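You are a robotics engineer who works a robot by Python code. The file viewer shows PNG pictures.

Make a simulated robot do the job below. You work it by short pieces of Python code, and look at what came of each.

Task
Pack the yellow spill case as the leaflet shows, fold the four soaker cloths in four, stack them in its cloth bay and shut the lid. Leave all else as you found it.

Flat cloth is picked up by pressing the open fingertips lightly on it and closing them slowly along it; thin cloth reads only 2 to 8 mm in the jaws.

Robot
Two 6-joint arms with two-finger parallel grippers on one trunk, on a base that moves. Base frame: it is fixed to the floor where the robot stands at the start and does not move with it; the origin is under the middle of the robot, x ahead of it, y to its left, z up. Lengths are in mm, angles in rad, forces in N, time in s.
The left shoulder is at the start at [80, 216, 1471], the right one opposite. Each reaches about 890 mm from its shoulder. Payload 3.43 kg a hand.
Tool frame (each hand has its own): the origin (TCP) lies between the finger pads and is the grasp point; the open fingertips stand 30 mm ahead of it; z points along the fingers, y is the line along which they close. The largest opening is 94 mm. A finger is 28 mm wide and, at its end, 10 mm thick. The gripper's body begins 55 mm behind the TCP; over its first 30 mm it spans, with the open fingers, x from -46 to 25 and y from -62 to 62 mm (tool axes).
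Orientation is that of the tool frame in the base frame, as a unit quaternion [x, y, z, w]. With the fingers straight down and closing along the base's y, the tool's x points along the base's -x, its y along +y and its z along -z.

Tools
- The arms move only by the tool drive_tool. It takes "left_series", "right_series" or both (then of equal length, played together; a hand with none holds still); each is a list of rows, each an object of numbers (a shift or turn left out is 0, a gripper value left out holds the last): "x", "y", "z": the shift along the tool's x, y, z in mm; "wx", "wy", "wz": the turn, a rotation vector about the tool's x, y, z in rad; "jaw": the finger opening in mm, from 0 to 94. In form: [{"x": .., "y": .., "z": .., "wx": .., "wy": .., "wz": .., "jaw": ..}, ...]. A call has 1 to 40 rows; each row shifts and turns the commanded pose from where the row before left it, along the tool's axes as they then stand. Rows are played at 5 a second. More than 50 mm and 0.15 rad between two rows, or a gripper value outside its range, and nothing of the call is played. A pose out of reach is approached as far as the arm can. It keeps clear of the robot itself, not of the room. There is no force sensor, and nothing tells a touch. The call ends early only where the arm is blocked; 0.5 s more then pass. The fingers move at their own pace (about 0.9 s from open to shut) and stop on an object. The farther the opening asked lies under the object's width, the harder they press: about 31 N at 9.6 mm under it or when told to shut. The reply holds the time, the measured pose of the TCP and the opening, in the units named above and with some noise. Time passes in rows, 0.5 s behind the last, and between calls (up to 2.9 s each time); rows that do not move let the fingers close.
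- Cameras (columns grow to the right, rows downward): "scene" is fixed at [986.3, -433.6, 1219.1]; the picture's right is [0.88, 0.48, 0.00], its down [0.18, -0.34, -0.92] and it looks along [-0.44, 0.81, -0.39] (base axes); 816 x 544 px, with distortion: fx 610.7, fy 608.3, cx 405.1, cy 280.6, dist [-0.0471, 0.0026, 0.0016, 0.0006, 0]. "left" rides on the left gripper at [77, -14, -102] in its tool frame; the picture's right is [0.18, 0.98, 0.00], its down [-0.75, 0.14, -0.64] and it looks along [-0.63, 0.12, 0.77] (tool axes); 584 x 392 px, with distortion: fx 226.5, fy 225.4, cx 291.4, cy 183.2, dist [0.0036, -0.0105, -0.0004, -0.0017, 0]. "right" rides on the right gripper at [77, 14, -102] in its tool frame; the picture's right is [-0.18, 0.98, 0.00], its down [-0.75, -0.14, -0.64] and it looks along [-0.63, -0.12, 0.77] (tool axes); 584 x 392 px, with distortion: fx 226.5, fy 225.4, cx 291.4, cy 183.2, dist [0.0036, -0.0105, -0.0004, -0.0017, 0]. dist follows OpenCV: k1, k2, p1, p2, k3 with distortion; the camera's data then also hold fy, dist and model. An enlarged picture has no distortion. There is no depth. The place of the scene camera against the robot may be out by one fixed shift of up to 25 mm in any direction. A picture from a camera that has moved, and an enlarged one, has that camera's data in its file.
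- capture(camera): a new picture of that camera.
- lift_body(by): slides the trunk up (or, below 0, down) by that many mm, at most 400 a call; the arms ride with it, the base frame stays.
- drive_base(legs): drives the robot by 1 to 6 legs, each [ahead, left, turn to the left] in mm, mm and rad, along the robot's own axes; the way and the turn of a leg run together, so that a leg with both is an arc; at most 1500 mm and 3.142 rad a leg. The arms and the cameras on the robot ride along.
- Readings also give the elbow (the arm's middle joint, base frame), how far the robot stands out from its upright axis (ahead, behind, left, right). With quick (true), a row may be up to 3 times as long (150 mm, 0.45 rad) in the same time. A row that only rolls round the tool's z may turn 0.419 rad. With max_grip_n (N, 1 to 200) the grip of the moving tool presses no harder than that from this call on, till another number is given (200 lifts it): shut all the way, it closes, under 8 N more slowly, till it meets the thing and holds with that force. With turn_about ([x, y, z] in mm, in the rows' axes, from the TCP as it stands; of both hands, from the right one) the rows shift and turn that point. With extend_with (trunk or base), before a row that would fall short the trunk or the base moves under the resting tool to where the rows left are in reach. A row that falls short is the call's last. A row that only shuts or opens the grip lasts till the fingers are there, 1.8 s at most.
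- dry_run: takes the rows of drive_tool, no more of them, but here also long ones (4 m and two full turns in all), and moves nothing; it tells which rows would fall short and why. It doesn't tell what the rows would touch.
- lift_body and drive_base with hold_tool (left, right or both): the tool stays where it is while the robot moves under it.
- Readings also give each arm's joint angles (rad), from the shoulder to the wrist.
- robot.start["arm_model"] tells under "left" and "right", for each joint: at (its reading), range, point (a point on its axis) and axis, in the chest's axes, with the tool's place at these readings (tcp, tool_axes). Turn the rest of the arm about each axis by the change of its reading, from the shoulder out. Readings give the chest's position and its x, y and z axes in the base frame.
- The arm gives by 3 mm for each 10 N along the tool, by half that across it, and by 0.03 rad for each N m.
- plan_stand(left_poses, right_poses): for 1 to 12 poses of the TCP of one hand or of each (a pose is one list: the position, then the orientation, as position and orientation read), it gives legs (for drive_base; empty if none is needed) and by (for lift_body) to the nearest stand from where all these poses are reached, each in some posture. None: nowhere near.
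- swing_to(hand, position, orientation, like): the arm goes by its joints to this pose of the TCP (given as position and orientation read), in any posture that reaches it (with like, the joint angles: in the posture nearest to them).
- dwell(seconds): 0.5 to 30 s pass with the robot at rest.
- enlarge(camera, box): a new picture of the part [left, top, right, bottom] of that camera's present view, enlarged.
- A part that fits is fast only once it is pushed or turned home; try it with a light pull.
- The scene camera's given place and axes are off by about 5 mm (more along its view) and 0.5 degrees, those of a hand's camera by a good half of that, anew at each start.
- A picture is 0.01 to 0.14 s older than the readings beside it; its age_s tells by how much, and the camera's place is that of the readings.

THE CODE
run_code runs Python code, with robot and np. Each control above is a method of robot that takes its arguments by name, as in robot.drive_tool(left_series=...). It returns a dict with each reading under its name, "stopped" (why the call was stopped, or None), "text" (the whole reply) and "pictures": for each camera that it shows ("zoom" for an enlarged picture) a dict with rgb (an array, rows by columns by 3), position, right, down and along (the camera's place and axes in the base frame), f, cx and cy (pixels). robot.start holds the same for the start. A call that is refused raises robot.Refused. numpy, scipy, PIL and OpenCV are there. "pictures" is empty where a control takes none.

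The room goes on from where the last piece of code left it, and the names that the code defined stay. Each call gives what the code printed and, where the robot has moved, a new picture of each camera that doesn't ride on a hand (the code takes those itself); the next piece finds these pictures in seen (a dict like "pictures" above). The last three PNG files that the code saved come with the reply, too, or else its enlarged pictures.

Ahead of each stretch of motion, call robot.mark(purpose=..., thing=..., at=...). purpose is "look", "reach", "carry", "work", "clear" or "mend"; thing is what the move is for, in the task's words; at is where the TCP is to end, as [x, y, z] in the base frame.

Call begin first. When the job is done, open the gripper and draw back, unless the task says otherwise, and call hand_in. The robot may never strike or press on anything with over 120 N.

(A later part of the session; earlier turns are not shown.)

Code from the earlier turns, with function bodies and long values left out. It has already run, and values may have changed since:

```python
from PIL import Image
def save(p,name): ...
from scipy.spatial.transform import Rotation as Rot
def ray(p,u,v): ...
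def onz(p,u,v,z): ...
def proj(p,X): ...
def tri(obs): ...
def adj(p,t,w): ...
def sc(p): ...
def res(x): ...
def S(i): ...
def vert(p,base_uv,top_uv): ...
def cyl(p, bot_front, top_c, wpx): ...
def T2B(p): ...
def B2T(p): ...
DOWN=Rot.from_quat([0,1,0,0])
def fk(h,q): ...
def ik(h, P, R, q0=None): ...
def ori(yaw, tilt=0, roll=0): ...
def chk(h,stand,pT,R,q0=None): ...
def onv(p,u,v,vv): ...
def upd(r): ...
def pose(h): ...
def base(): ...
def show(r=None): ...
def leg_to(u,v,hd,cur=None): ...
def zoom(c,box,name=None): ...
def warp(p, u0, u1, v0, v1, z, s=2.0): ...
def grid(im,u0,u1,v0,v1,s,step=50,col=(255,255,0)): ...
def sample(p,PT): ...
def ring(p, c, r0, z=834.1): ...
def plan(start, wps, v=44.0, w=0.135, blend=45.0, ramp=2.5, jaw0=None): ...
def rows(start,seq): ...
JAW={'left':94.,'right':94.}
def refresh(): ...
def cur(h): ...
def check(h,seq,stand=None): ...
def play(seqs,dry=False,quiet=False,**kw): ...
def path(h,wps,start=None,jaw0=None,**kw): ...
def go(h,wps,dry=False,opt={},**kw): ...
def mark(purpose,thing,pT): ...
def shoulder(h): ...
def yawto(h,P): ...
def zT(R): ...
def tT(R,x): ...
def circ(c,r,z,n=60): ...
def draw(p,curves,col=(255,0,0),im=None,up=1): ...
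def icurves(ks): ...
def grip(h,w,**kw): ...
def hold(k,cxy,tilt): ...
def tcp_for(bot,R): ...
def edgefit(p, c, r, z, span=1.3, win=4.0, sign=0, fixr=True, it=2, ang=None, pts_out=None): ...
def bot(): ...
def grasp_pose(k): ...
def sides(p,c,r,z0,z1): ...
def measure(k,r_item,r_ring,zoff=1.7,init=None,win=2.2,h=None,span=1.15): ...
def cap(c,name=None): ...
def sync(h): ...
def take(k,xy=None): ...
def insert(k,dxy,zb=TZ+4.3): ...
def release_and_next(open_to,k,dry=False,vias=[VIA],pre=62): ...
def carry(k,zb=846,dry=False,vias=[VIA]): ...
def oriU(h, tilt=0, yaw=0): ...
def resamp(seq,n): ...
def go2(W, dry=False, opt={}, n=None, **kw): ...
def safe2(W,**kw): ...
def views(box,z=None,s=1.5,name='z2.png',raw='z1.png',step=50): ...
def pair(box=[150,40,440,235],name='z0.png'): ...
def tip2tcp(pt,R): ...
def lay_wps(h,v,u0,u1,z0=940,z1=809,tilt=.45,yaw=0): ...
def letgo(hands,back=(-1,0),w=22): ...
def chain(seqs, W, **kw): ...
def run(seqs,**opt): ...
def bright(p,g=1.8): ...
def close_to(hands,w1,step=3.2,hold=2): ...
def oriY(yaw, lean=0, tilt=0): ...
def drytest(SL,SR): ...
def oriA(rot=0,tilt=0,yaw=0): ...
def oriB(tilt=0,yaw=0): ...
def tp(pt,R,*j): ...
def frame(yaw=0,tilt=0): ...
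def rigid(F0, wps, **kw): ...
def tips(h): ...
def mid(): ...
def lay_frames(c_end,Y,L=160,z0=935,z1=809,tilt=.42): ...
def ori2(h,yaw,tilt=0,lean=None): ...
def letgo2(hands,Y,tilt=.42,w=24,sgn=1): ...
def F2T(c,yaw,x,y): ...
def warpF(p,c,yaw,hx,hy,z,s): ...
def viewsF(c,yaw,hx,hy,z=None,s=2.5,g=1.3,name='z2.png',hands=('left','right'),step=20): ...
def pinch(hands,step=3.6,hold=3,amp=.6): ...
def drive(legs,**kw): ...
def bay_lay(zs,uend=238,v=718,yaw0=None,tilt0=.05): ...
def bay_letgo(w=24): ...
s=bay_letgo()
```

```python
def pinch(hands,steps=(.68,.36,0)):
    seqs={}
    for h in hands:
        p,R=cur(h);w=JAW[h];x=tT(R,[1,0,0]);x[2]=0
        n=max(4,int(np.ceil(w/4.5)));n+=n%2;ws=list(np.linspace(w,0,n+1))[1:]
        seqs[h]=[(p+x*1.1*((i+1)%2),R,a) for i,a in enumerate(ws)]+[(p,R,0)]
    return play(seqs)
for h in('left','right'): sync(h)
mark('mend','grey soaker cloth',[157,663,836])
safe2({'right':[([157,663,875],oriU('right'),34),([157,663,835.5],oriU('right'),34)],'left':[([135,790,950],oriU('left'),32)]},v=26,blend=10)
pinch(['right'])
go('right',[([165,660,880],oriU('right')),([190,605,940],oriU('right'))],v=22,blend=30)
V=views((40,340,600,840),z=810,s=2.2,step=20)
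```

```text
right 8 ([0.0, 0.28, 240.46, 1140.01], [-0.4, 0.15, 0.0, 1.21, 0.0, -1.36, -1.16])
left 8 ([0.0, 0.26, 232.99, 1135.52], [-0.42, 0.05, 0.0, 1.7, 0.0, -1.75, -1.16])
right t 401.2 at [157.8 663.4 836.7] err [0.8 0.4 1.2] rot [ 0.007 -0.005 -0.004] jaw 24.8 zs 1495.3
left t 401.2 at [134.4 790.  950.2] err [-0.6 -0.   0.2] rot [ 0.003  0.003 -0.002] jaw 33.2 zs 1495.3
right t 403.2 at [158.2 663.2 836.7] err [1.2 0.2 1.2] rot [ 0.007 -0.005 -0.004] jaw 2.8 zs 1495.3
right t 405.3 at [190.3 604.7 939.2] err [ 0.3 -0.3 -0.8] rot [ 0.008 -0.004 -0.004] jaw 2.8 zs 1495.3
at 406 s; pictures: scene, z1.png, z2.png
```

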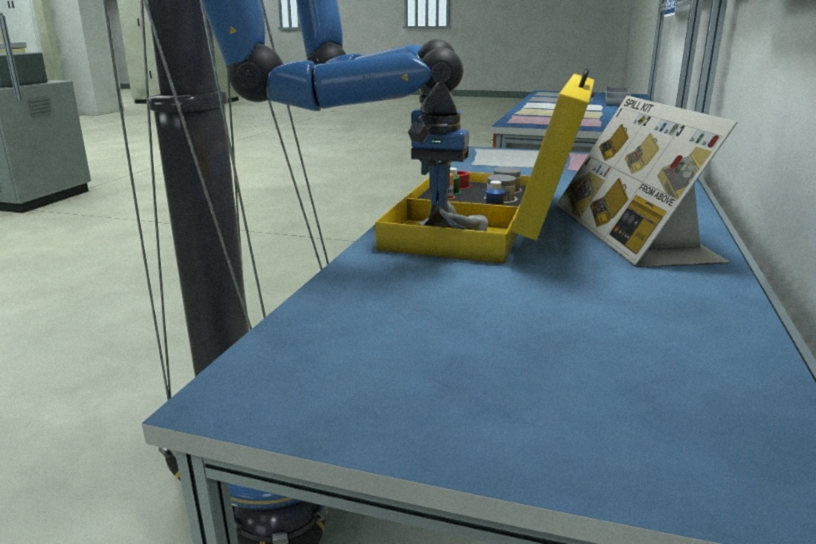

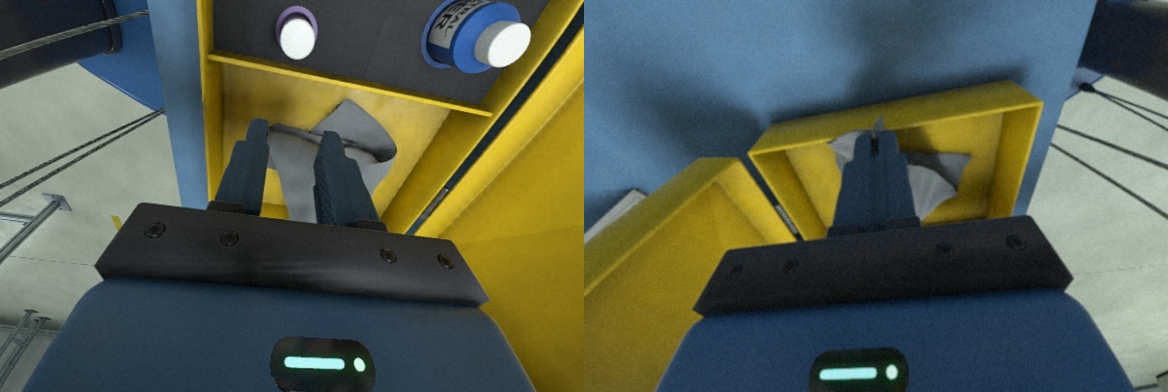

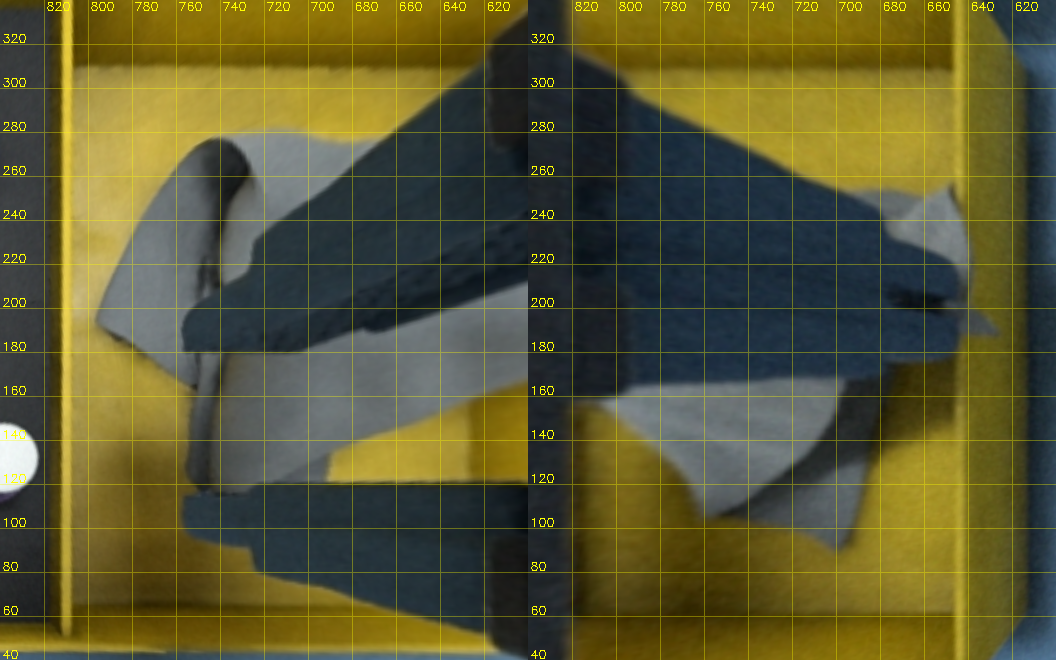

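```python
show()
```

```text
left [134.6 789.9 950.3] z [-0.002  0.006 -1.   ] y [ 1.    -0.002 -0.002] jaw 33.2 q [-0.421, 0.052, 0.0, 1.696, -0.003, -1.752, -1.164]
right [190.3 604.7 939.2] z [ 0.004  0.008 -1.   ] y [-1.     0.004 -0.004] jaw 2.8 q [-0.227, 0.136, 0.0, 1.56, 0.007, -1.691, -1.326]
base [-286.556  721.849    0.012 1495.3  ]
at 406 s; pictures: none, as the robot has not moved
```

```python
p=cap('scene','z0.png')
ps=views((20,340,590,860),z=808,s=2)
print(p['rgb'].shape)
```

```text
(544, 816, 3)
at 406 s; pictures: z0.png, z1.png, z2.png
```

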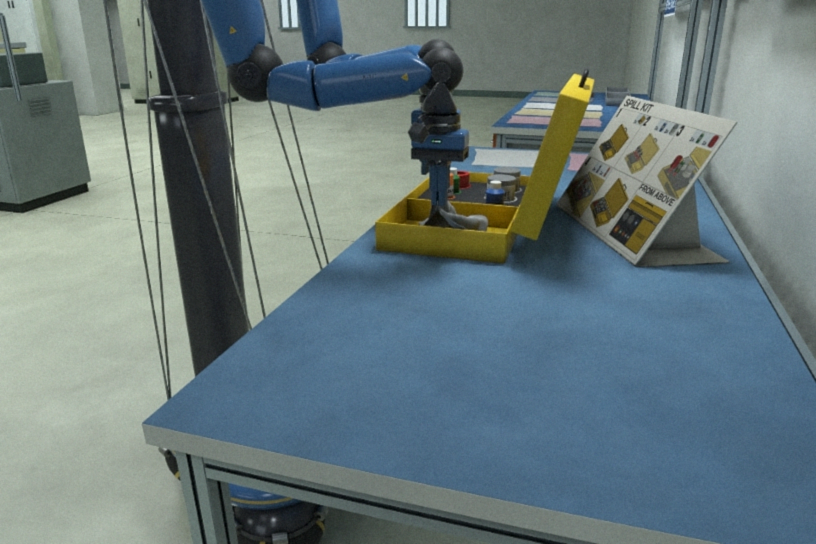

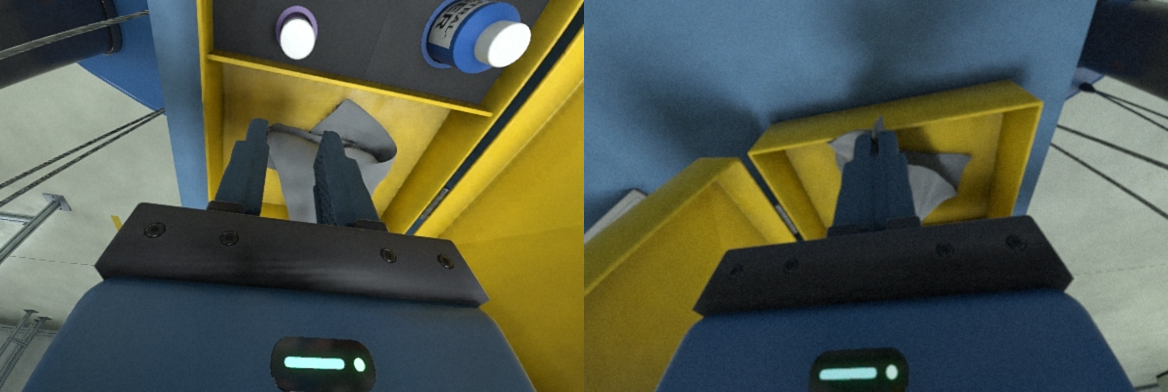

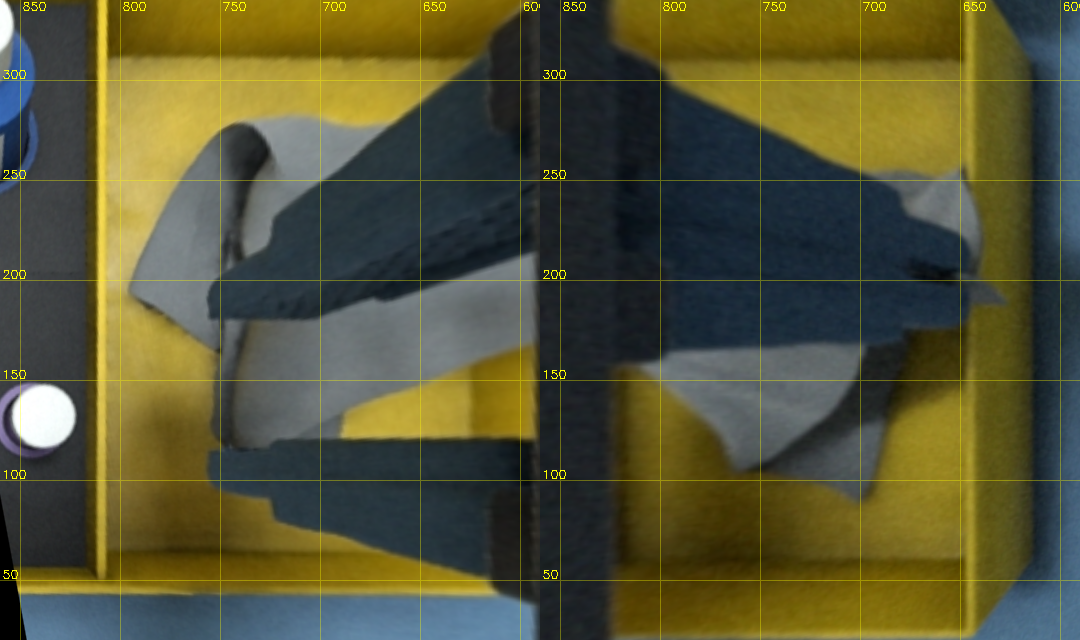

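```python
a=zoom('left',[230,80,430,214]);b=zoom('right',[220,100,420,234])
Image.fromarray(np.hstack([bright(a,1.0)['rgb'] if isinstance(bright(a,1.0),dict) else a['rgb'],b['rgb']])).save('z1.png')
z=zoom('scene',[370,160,520,260],'z0.png')
```

```text
at 406 s; pictures: z1.png, z0.png
```

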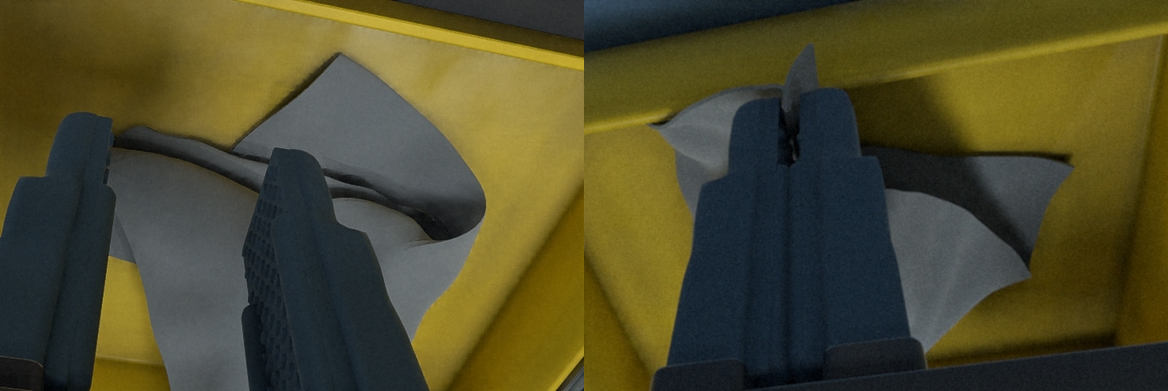

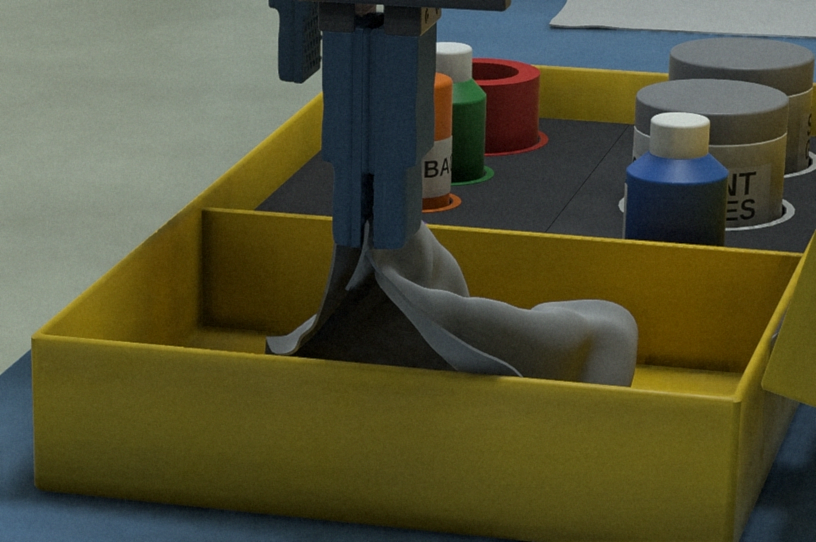

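```python
zs_=sc(z)
try:
    print(tri([(b,(446,275)),(zs_,(272,345))]))
except Exception as e: print('err',e)
```

```text
err not enough values to unpack (expected 3, got 2)
at 406 s; pictures: none, as the robot has not moved
```

```python
print(tri([(b,446,275),(zs_,272,345)]))
for zz in(806,812,820): print(zz,onz(b,489,168,zz).round(1),onz(b,446,275,zz).round(1),onz(b,476,228,zz).round(1),onz(b,400,155,zz).round(1))
R=ori(0.45)
W={'left':[([118,735,935],ori(-0.3),30),([109,708,890],R,30),([109,708,848],R,30)]}
d=go2(W,dry=True);print(d['text'][:300])
```

```text
(array([420.8, 674. , 820.9]), [2.8, 2.8])
806 [407.6 624.3 806. ] [410.8 686.8 806. ] [404.2 657.2 806. ] [446.8 618.2 806. ]
812 [410.7 620.3 812. ] [413.8 681.2 812. ] [407.4 652.4 812. ] [448.9 614.4 812. ]
820 [414.9 615.  820. ] [417.8 673.7 820. ] [411.6 645.9 820. ] [451.7 609.3 820. ]
left 19 ([0.0, 0.26, 221.33, 1135.57], [-0.64, 0.14, 0.0, 1.27, 0.0, -1.41, 1.08])
every row is in reach
at 406 s; pictures: scene
```

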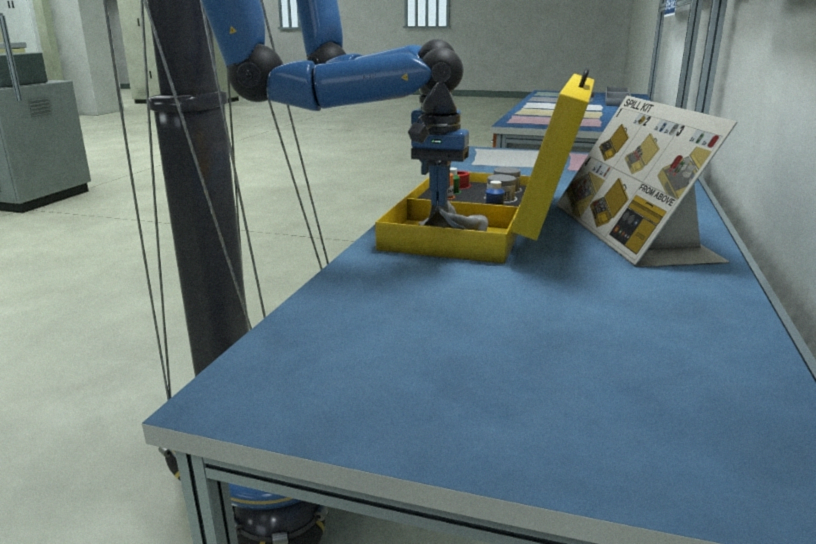

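```python
print(B2T(tri([(b,446,275),(zs_,272,345)])[0]).round(1))
for zz in(806,812,820): print(zz,[B2T(onz(b,x,y,zz)).round(1) for x,y in((489,168),(446,275),(476,228),(400,155))])
```

```text
[110.2 749.5 820.9]
806 [array([ 87.6, 703.4, 806. ]), array([102.9, 764. , 806. ]), array([ 90.7, 736.3, 806. ]), array([124.8, 689.7, 806. ])]
812 [array([ 89.9, 698.9, 812. ]), array([104.8, 758. , 812. ]), array([ 92.8, 730.9, 812. ]), array([126.1, 685.5, 812. ])]
820 [array([ 92.9, 692.8, 820. ]), array([107.2, 749.9, 820. ]), array([ 95.7, 723.8, 820. ]), array([127.9, 680. , 820. ])]
at 406 s; pictures: none, as the robot has not moved
```

```python
R=ori(0.45)
mark('mend','grey soaker cloth',[107,708,835.5])
W={'left':[([118,735,935],ori(-0.3),28),([107,708,890],R,28),([107,708,850],R,28)]}
safe2(W)
views((40,220,630,810),z=808,s=3,step=20)
```

```text
left 19 ([0.0, 0.26, 221.05, 1135.57], [-0.64, 0.13, 0.0, 1.29, 0.0, -1.41, 1.08])
left t 409.8 at [107.1 708.2 849.5] err [ 0.1  0.2 -0.5] rot [ 0.008 -0.001 -0.004] jaw 28.0 zs 1495.3
at 410 s; pictures: scene, z1.png, z2.png
```

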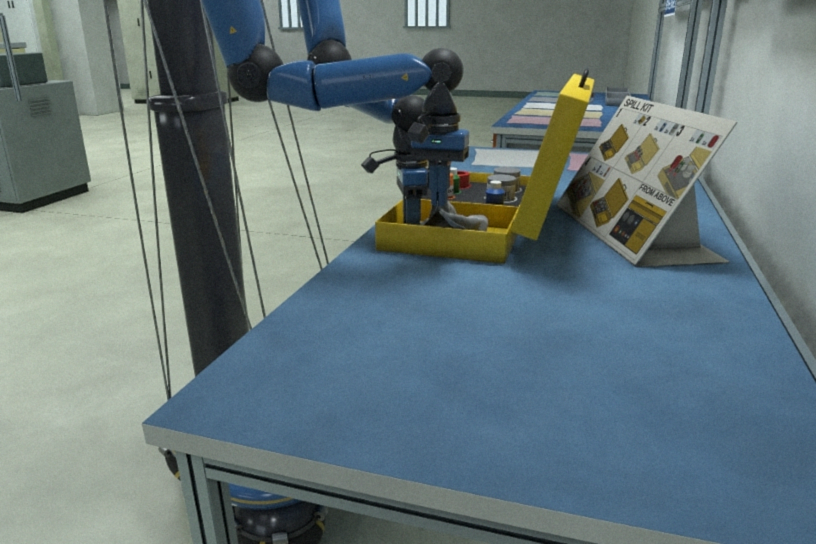

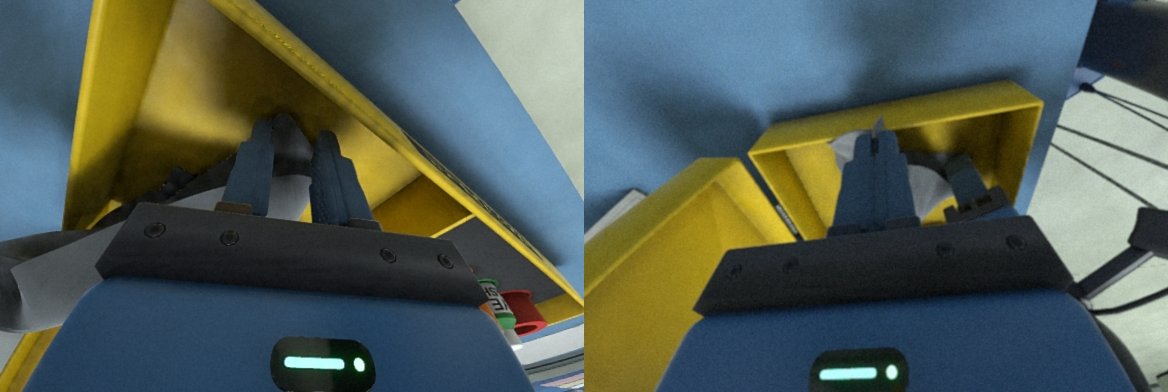

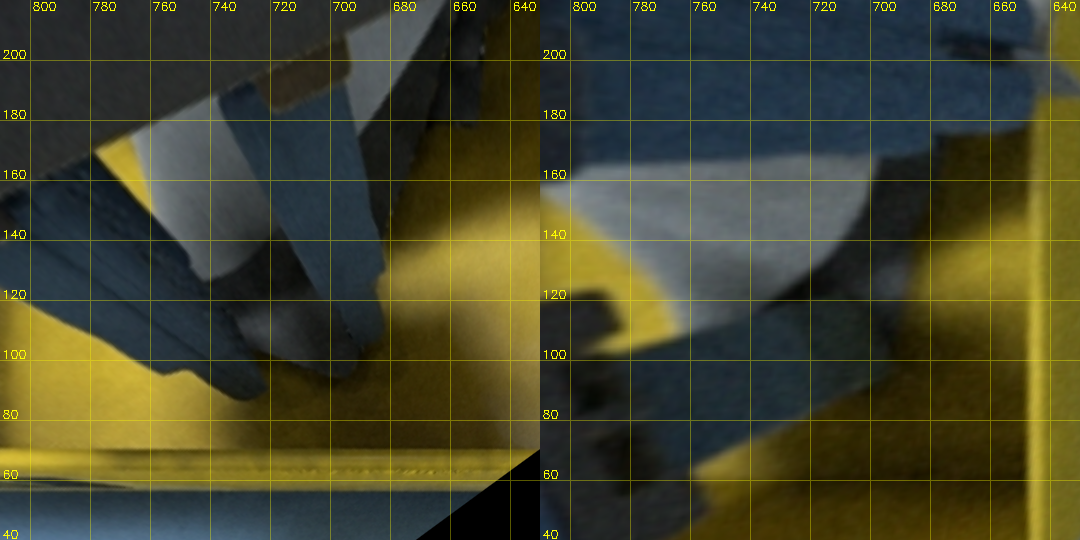

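```python
a=zoom('left',[215,90,365,190]);b=zoom('right',[300,120,420,200])
Image.fromarray(np.hstack([bright(a,2.2),bright(b,2.2)])).save('z1.png')
print(a['rgb'].shape)
for nm,P in (('c',[107,708,806]),('tipL',[107,708,819.5])): print(nm,proj(a,T2B(P)))
```

```text
(391, 584, 3)
c [[293.0375561 179.5835205]]
tipL [[293.30242067 218.03373284]]
at 410 s; pictures: z1.png
```

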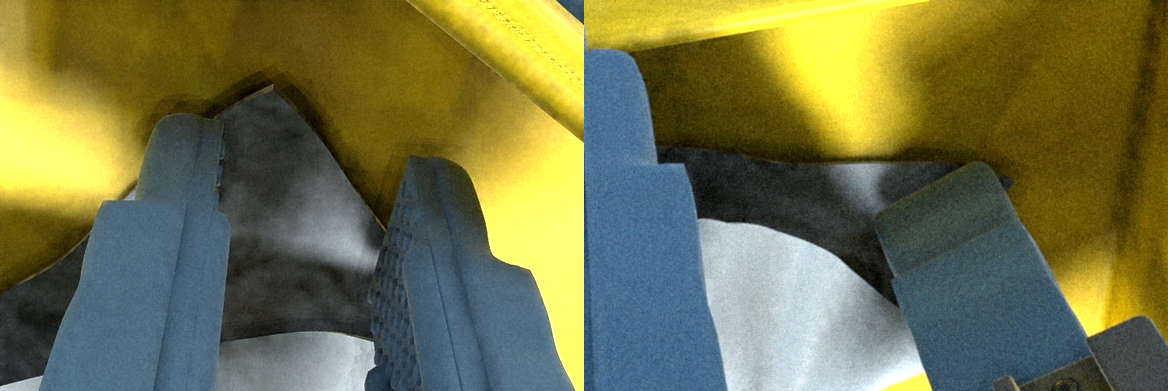

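```python
R=ori(0.45);c=np.array([107,708,0.])+4*np.array([np.cos(.45),np.sin(.45),0])+3*np.array([np.sin(.45),-np.cos(.45),0])
mark('mend','grey soaker cloth',c+[0,0,835])
safe2({'left':[(c+[0,0,843],R,28),(c+[0,0,835],R,28)]},v=12)
pinch(['left'])
a=zoom('left',[215,90,365,190]);b=zoom('right',[300,120,420,200])
Image.fromarray(np.hstack([bright(a,2.2),bright(b,2.2)])).save('z1.png')
```

```text
left 4 ([0.0, 0.6, 221.48, 1141.31], [-0.64, 0.16, 0.0, 1.2, 0.0, -1.36, 1.07])
left t 411.0 at [112.  707.2 837.2] err [0.1 0.1 2.2] rot [ 0.008 -0.003 -0.004] jaw 28.4 zs 1495.4
left t 412.8 at [111.9 707.  837.3] err [ 0.  -0.1  2.3] rot [ 0.009 -0.007 -0.002] jaw 0.0 zs 1495.2
at 413 s; pictures: scene, z1.png
```

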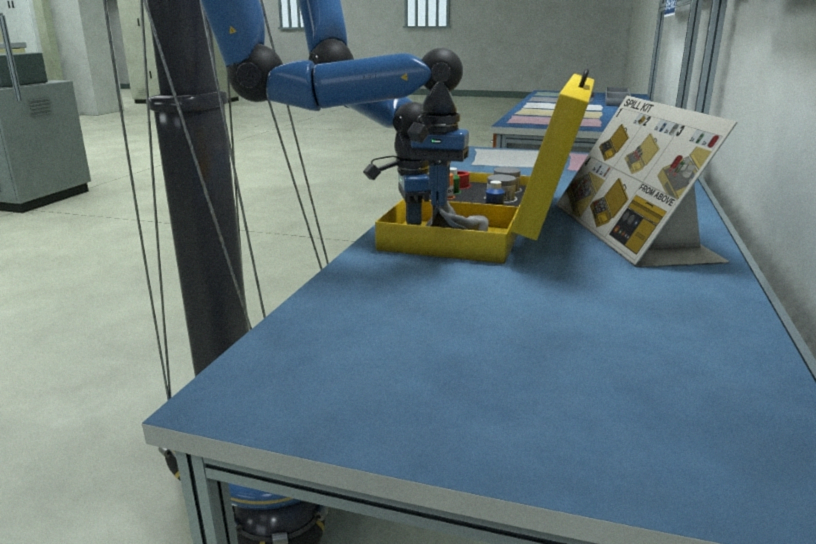

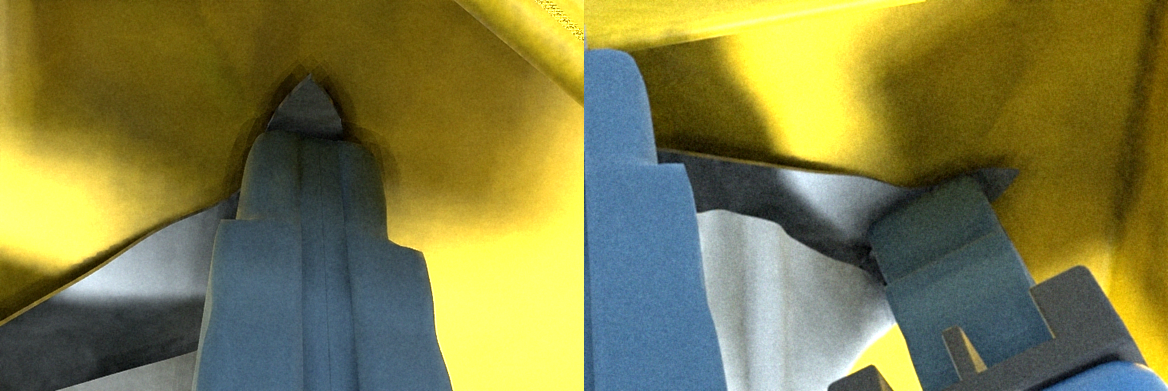

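```python
p,R=cur('left')
safe2({'left':[(p+[0,0,13],R,0)]},v=10)
a=zoom('left',[215,70,365,170]);b=zoom('right',[300,120,420,200])
Image.fromarray(np.hstack([bright(a,2.2),bright(b,2.2)])).save('z1.png')
```

```text
left 4 ([0.0, 0.6, 222.4, 1142.32], [-0.63, 0.15, 0.0, 1.26, 0.0, -1.4, 1.07])
left t 414.1 at [111.3 707.9 847.6] err [-0.6  0.9 -0.4] rot [ 0.008 -0.003 -0.004] jaw 0.0 zs 1495.3
at 414 s; pictures: scene, z1.png
```

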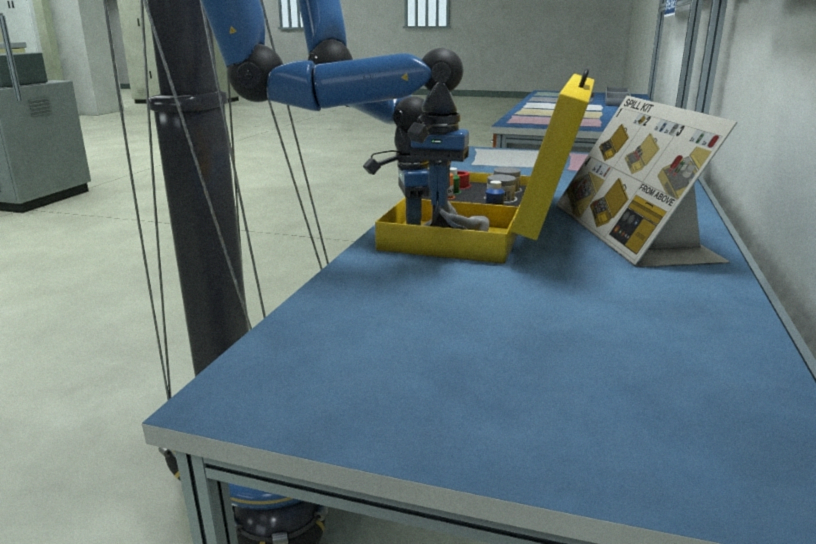

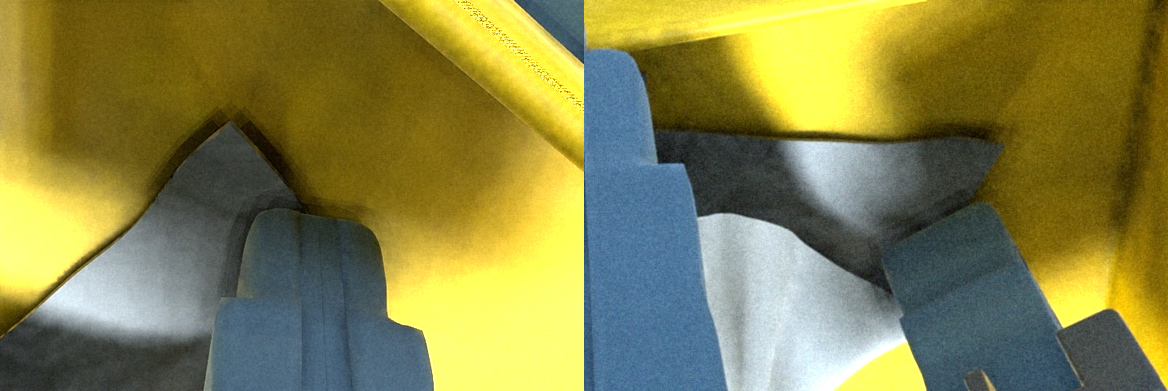

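```python
for x,y in((230,120),(300,205),(130,228),(5,332)): print('L',B2T(onz(a,x,y,807)).round(1))
for x,y in((419,146),(390,200),(250,142),(80,130),(306,292),(190,222),(115,213)): print('R',B2T(onz(b,x,y,807)).round(1),B2T(onz(b,x,y,825)).round(1))
z=zoom('scene',[390,180,480,240],'z0.png')
```

```text
L [ 96.2 684.1 807. ]
L [101.3 701.8 807. ]
L [122.2 680.5 807. ]
L [155. 672. 807.]
R [ 91.3 690.8 807. ] [ 97.8 678.2 825. ]
R [ 97.3 706.1 807. ] [103.3 692.3 825. ]
R [132.3 681.9 807. ] [135.6 670.  825. ]
R [173.  670.7 807. ] [173.2 659.6 825. ]
R [118.  733.3 807. ] [122.5 717.4 825. ]
R [148.1 703.6 807. ] [150.2 690.  825. ]
R [167.  697.1 807. ] [167.7 684.  825. ]
at 414 s; pictures: z0.png
```

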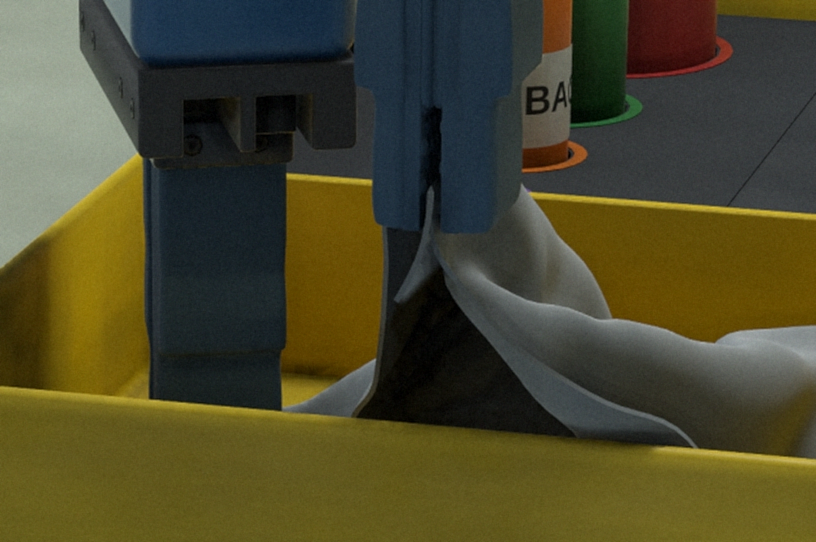

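```python
R=ori(0.5)
mark('mend','grey soaker cloth',[120,701.5,835])
pr,Rr=cur('right')
safe2({'left':[([118,700,850],R,40)],'right':[([226,612,946],Rr,0)]},v=14)
a=zoom('left',[195,70,385,197]);b=zoom('right',[300,120,450,220])
Image.fromarray(np.hstack([bright(a,2.2),bright(b,2.2)])).save('z1.png')
print(proj(a,T2B([118,700,807])))
```

```text
left 6 ([0.0, 0.6, 222.27, 1142.37], [-0.64, 0.17, 0.0, 1.23, 0.0, -1.4, 1.13])
right 6 ([0.0, 0.31, 256.39, 1142.12], [-0.23, 0.24, 0.0, 1.44, 0.0, -1.68, -1.33])
left t 415.6 at [117.2 700.4 849.1] err [-0.8  0.4 -0.9] rot [ 0.009 -0.003 -0.005] jaw 40.4 zs 1495.3
right t 415.6 at [226.3 611.7 945.6] err [ 0.3 -0.3 -0.4] rot [ 0.006 -0.001 -0.004] jaw 2.8 zs 1495.3
[[289.77347682 207.80773616]]
at 416 s; pictures: scene, z1.png
```

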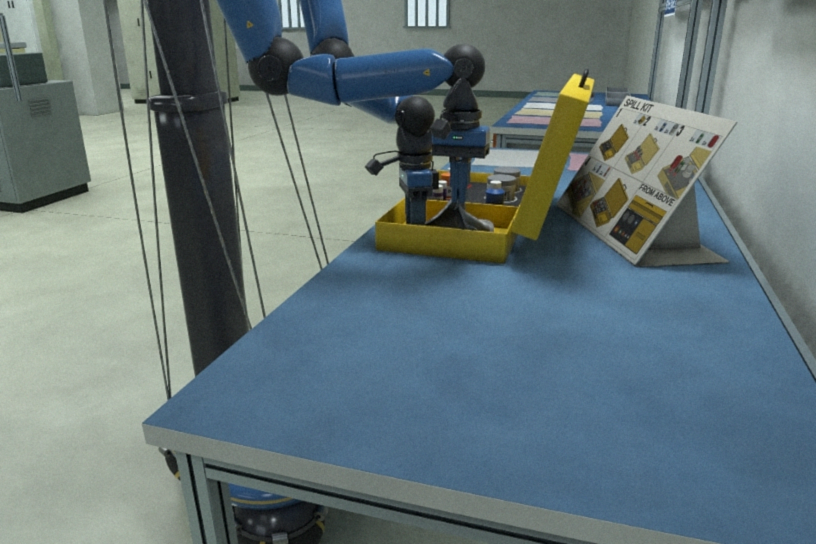

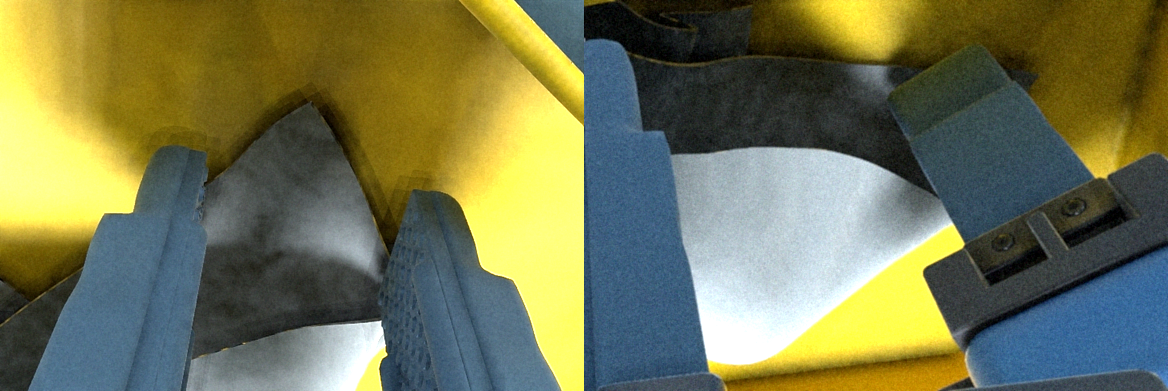

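```python
for x,y in((310,100),(345,160),(385,255),(210,180),(80,268),(5,320)): print('L',B2T(onz(a,x,y,807)).round(1))
for x,y in((380,321),(290,330),(195,358)): print('Lup',[B2T(onz(a,x,y,q)).round(0) for q in(812,825,840)])
for x,y in((355,198),(260,152),(180,147),(100,154)): print('Rup',[B2T(onz(b,x,y,q)).round(0) for q in(812,825,840)])
```

```text
L [ 95.9 687.6 807. ]
L [101.3 702.1 807. ]
L [113.5 725.9 807. ]
L [123.8 681.8 807. ]
L [163.1 670.3 807. ]
L [189.8 662.8 807. ]
Lup [array([126., 736., 812.]), array([120., 728., 825.]), array([112., 719., 840.])]
Lup [array([143., 720., 812.]), array([135., 714., 825.]), array([125., 706., 840.])]
Lup [array([166., 707., 812.]), array([156., 701., 825.]), array([144., 695., 840.])]
Rup [array([117., 733., 812.]), array([122., 722., 825.]), array([128., 709., 840.])]
Rup [array([149., 708., 812.]), array([152., 698., 825.]), array([156., 687., 840.])]
Rup [array([174., 701., 812.]), array([176., 692., 825.]), array([178., 681., 840.])]
Rup [array([199., 699., 812.]), array([200., 690., 825.]), array([201., 680., 840.])]
at 416 s; pictures: none, as the robot has not moved
```

```python
R=ori(1.0)
mark('mend','grey soaker cloth',[124,692,835])
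safe2({'left':[([124,692,846],R,40),([124,692,835.2],R,40)]},v=14)
pinch(['left'])
a=zoom('left',[195,70,385,197]);b=zoom('right',[300,120,450,220])
Image.fromarray(np.hstack([bright(a,2.2),bright(b,2.2)])).save('z1.png')
```

```text
left 7 ([0.0, 0.61, 222.97, 1144.82], [-0.65, 0.22, 0.0, 1.12, 0.0, -1.34, 1.64])
left t 417.5 at [123.8 692.1 836.8] err [-0.2  0.1  1.6] rot [ 0.003 -0.003 -0.006] jaw 40.4 zs 1495.4
left t 420.0 at [124.2 691.7 836.8] err [ 0.2 -0.3  1.6] rot [ 0.005 -0.007 -0.002] jaw 2.8 zs 1495.3
at 420 s; pictures: scene, z1.png
```

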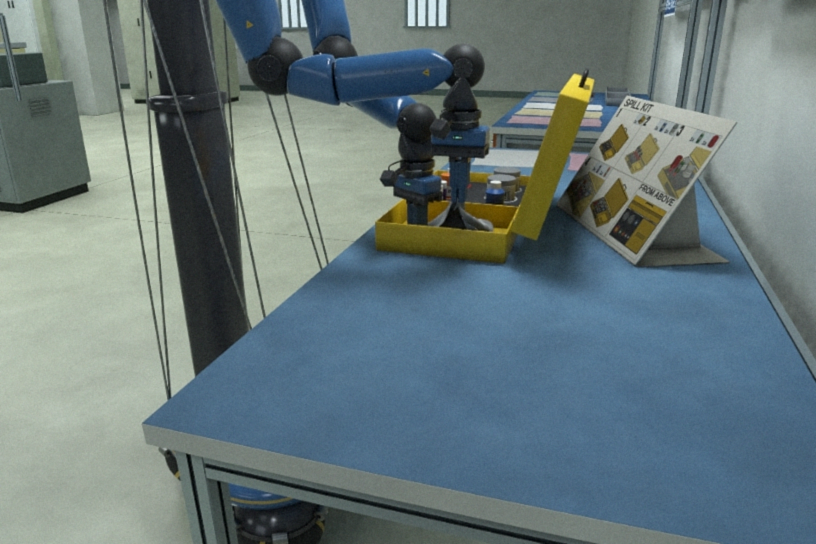

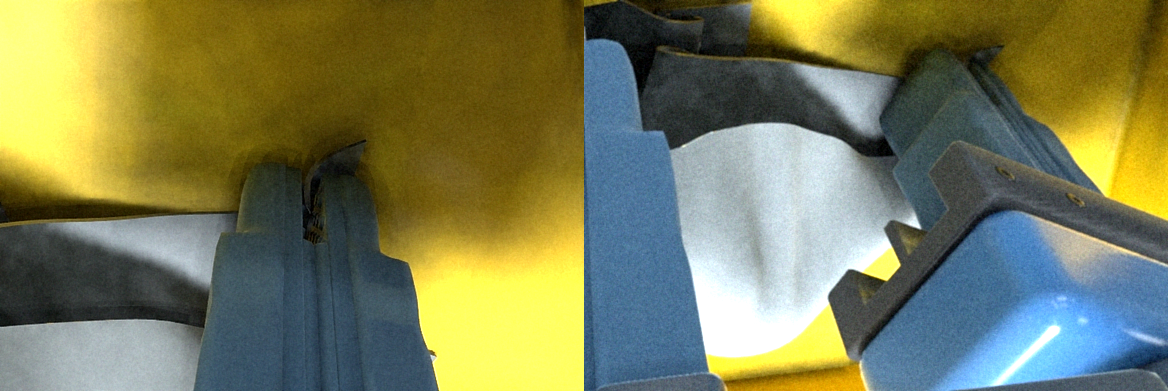

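```python
mark('mend','grey soaker cloth',[-25,825,1010])
W={'left':[([126,700,880],ori(0.85),0),([135,770,975],ori(-0.5),0),([110,815,1015],ori(-1.35),0),([-25,825,1010],oriU('left'),0)],
   'right':[([222,612,962],oriU('right'),0),([180,605,1000],oriU('right'),0),([115,602,1015],oriU('right'),0),([-25,605,1010],oriU('right'),0)]}
safe2(W,v=34)
z=zoom('scene',[270,110,480,290],'z0.png')
ps=views((-200,200,520,920),z=900,s=1.2)
```

```text
left 24 ([0.0, 0.04, 224.35, 1131.26], [-0.56, -0.37, 0.0, 2.28, 0.0, -1.91, -1.02])
right 24 ([0.0, 0.04, 229.84, 1131.16], [-0.49, -0.4, 0.0, 2.3, 0.0, -1.9, -1.07])
left t 425.3 at [ -25.4  825.4 1010.2] err [-0.4  0.4  0.2] rot [ 0.003 -0.    -0.002] jaw 2.8 zs 1495.3
right t 425.3 at [ -25.2  605.4 1008.4] err [-0.2  0.4 -1.6] rot [ 0.005 -0.003 -0.004] jaw 2.8 zs 1495.3
at 425 s; pictures: scene, z0.png, z1.png, z2.png
```

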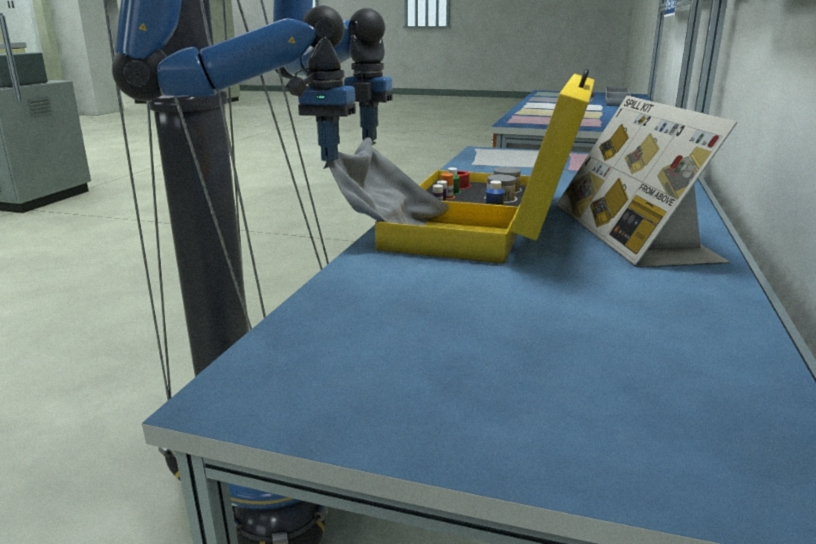

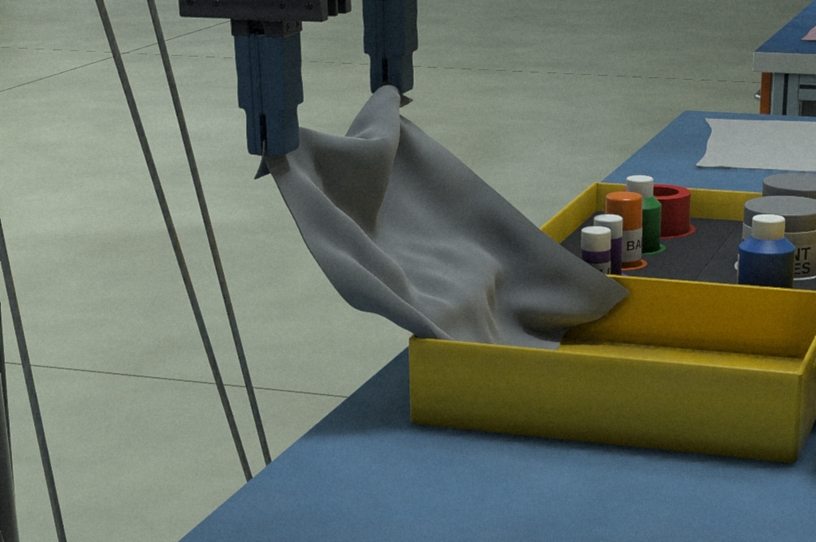

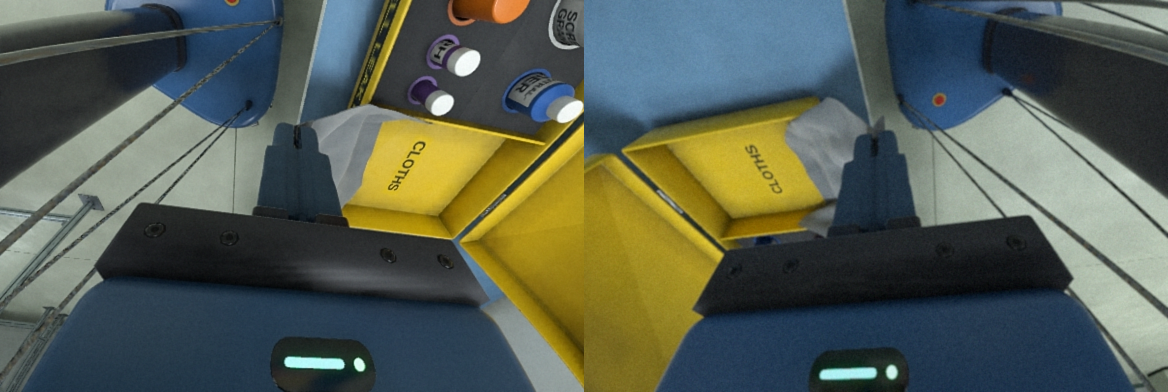

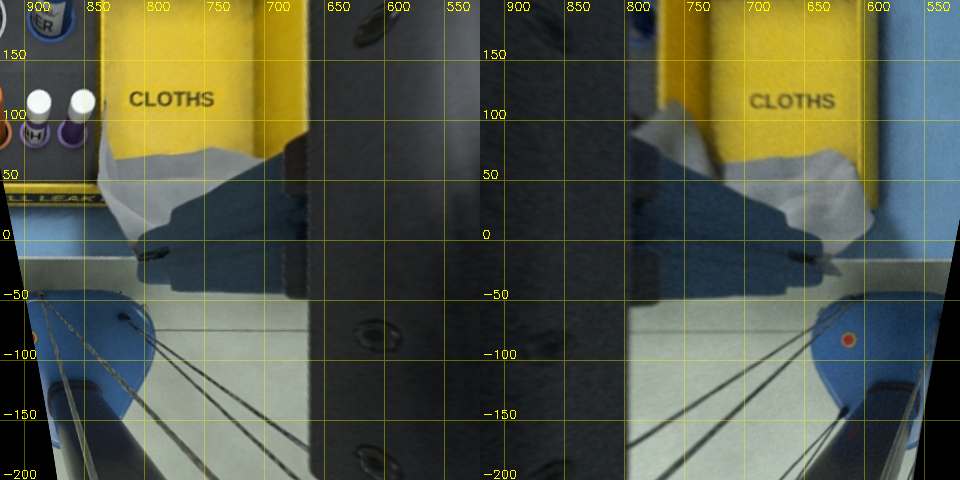

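```python
mark('mend','grey soaker cloth',[-25,480,1010])
b0=base();l1=leg_to(-385,650,0.0);l2=leg_to(-285,360,0.0,cur=(-385,650,0.0,0))
drive([l1,l2])
z=zoom('scene',[150,110,480,330],'z0.png')
```

```text
t 428.7 stopped None
left [ -22.5  461.7 1010.3] z [ 0.002  0.001 -1.   ] y [ 1.    -0.004  0.002] jaw 2.8 q [-0.567, -0.368, 0.0, 2.281, -0.003, -1.913, -1.018]
right [ -22.9  241.8 1009. ] z [ 0.003  0.003 -1.   ] y [-1.     0.007 -0.003] jaw 2.8 q [-0.487, -0.408, 0.0, 2.302, 0.003, -1.888, -1.066]
base [-284.393  360.231    0.008 1495.3  ]
at 429 s; pictures: scene, z0.png
```

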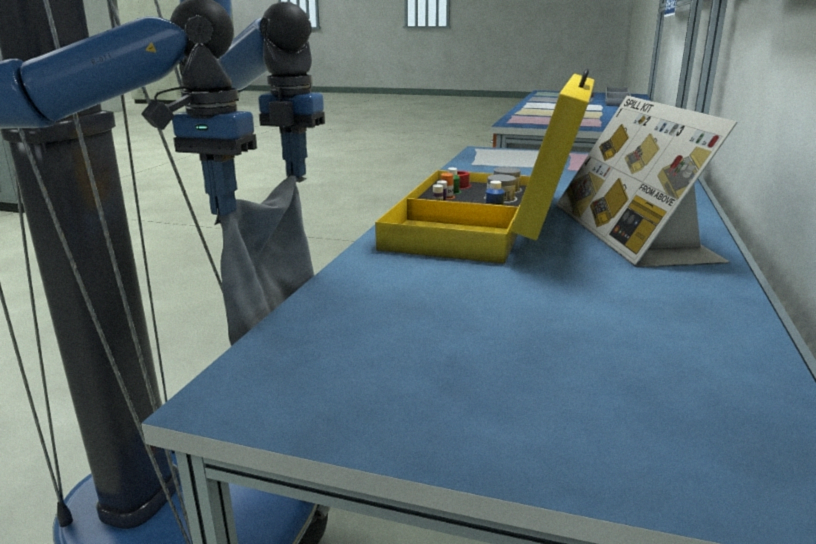

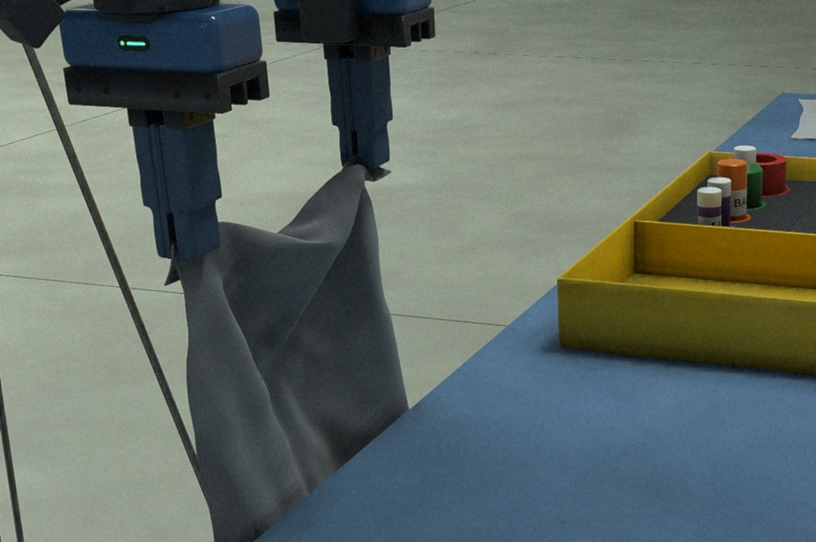

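```python
mark('mend','grey soaker cloth',[325,470,855])
def RR(h,t,y): return frame(0,t)*Rot.from_rotvec([0,0,y+(-np.pi/2 if h=='left' else np.pi/2)])*DOWN
W={}
for h,vv,yy in(('left',(466,470,470,470),(0,0,0,0)),('right',(238,230,228,228),(.15,.4,.6,.6))):
    W[h]=[tp(np.array([u,v,zz]),RR(h,t,y),0) for (u,zz,t),v,y in zip(((20,905,.03),(130,850,.12),(290,830,.25),(335,826,.28)),vv,yy)]
safe2(W,v=30)
z=zoom('scene',[250,220,620,420],'z0.png')
ps=views((0,400,160,540),s=1.4)
```

```text
left 16 ([0.0, 0.11, 230.18, 1131.38], [-0.23, 0.48, 0.0, 0.75, -0.07, -0.96, -1.32])
right 16 ([0.0, 0.13, 229.68, 1131.16], [-0.16, 0.44, 0.0, 0.82, -0.06, -0.99, -1.97])
left t 433.6 at [327.6 467.6 855. ] err [ 0.9 -2.4  0.2] rot [-0.001  0.004 -0.003] jaw 2.8 zs 1495.2
right t 433.6 at [327.  225.5 854.1] err [ 0.2 -2.5 -0.7] rot [-0.    -0.001 -0.001] jaw 2.8 zs 1495.2
at 434 s; pictures: scene, z0.png, z1.png, z2.png
```

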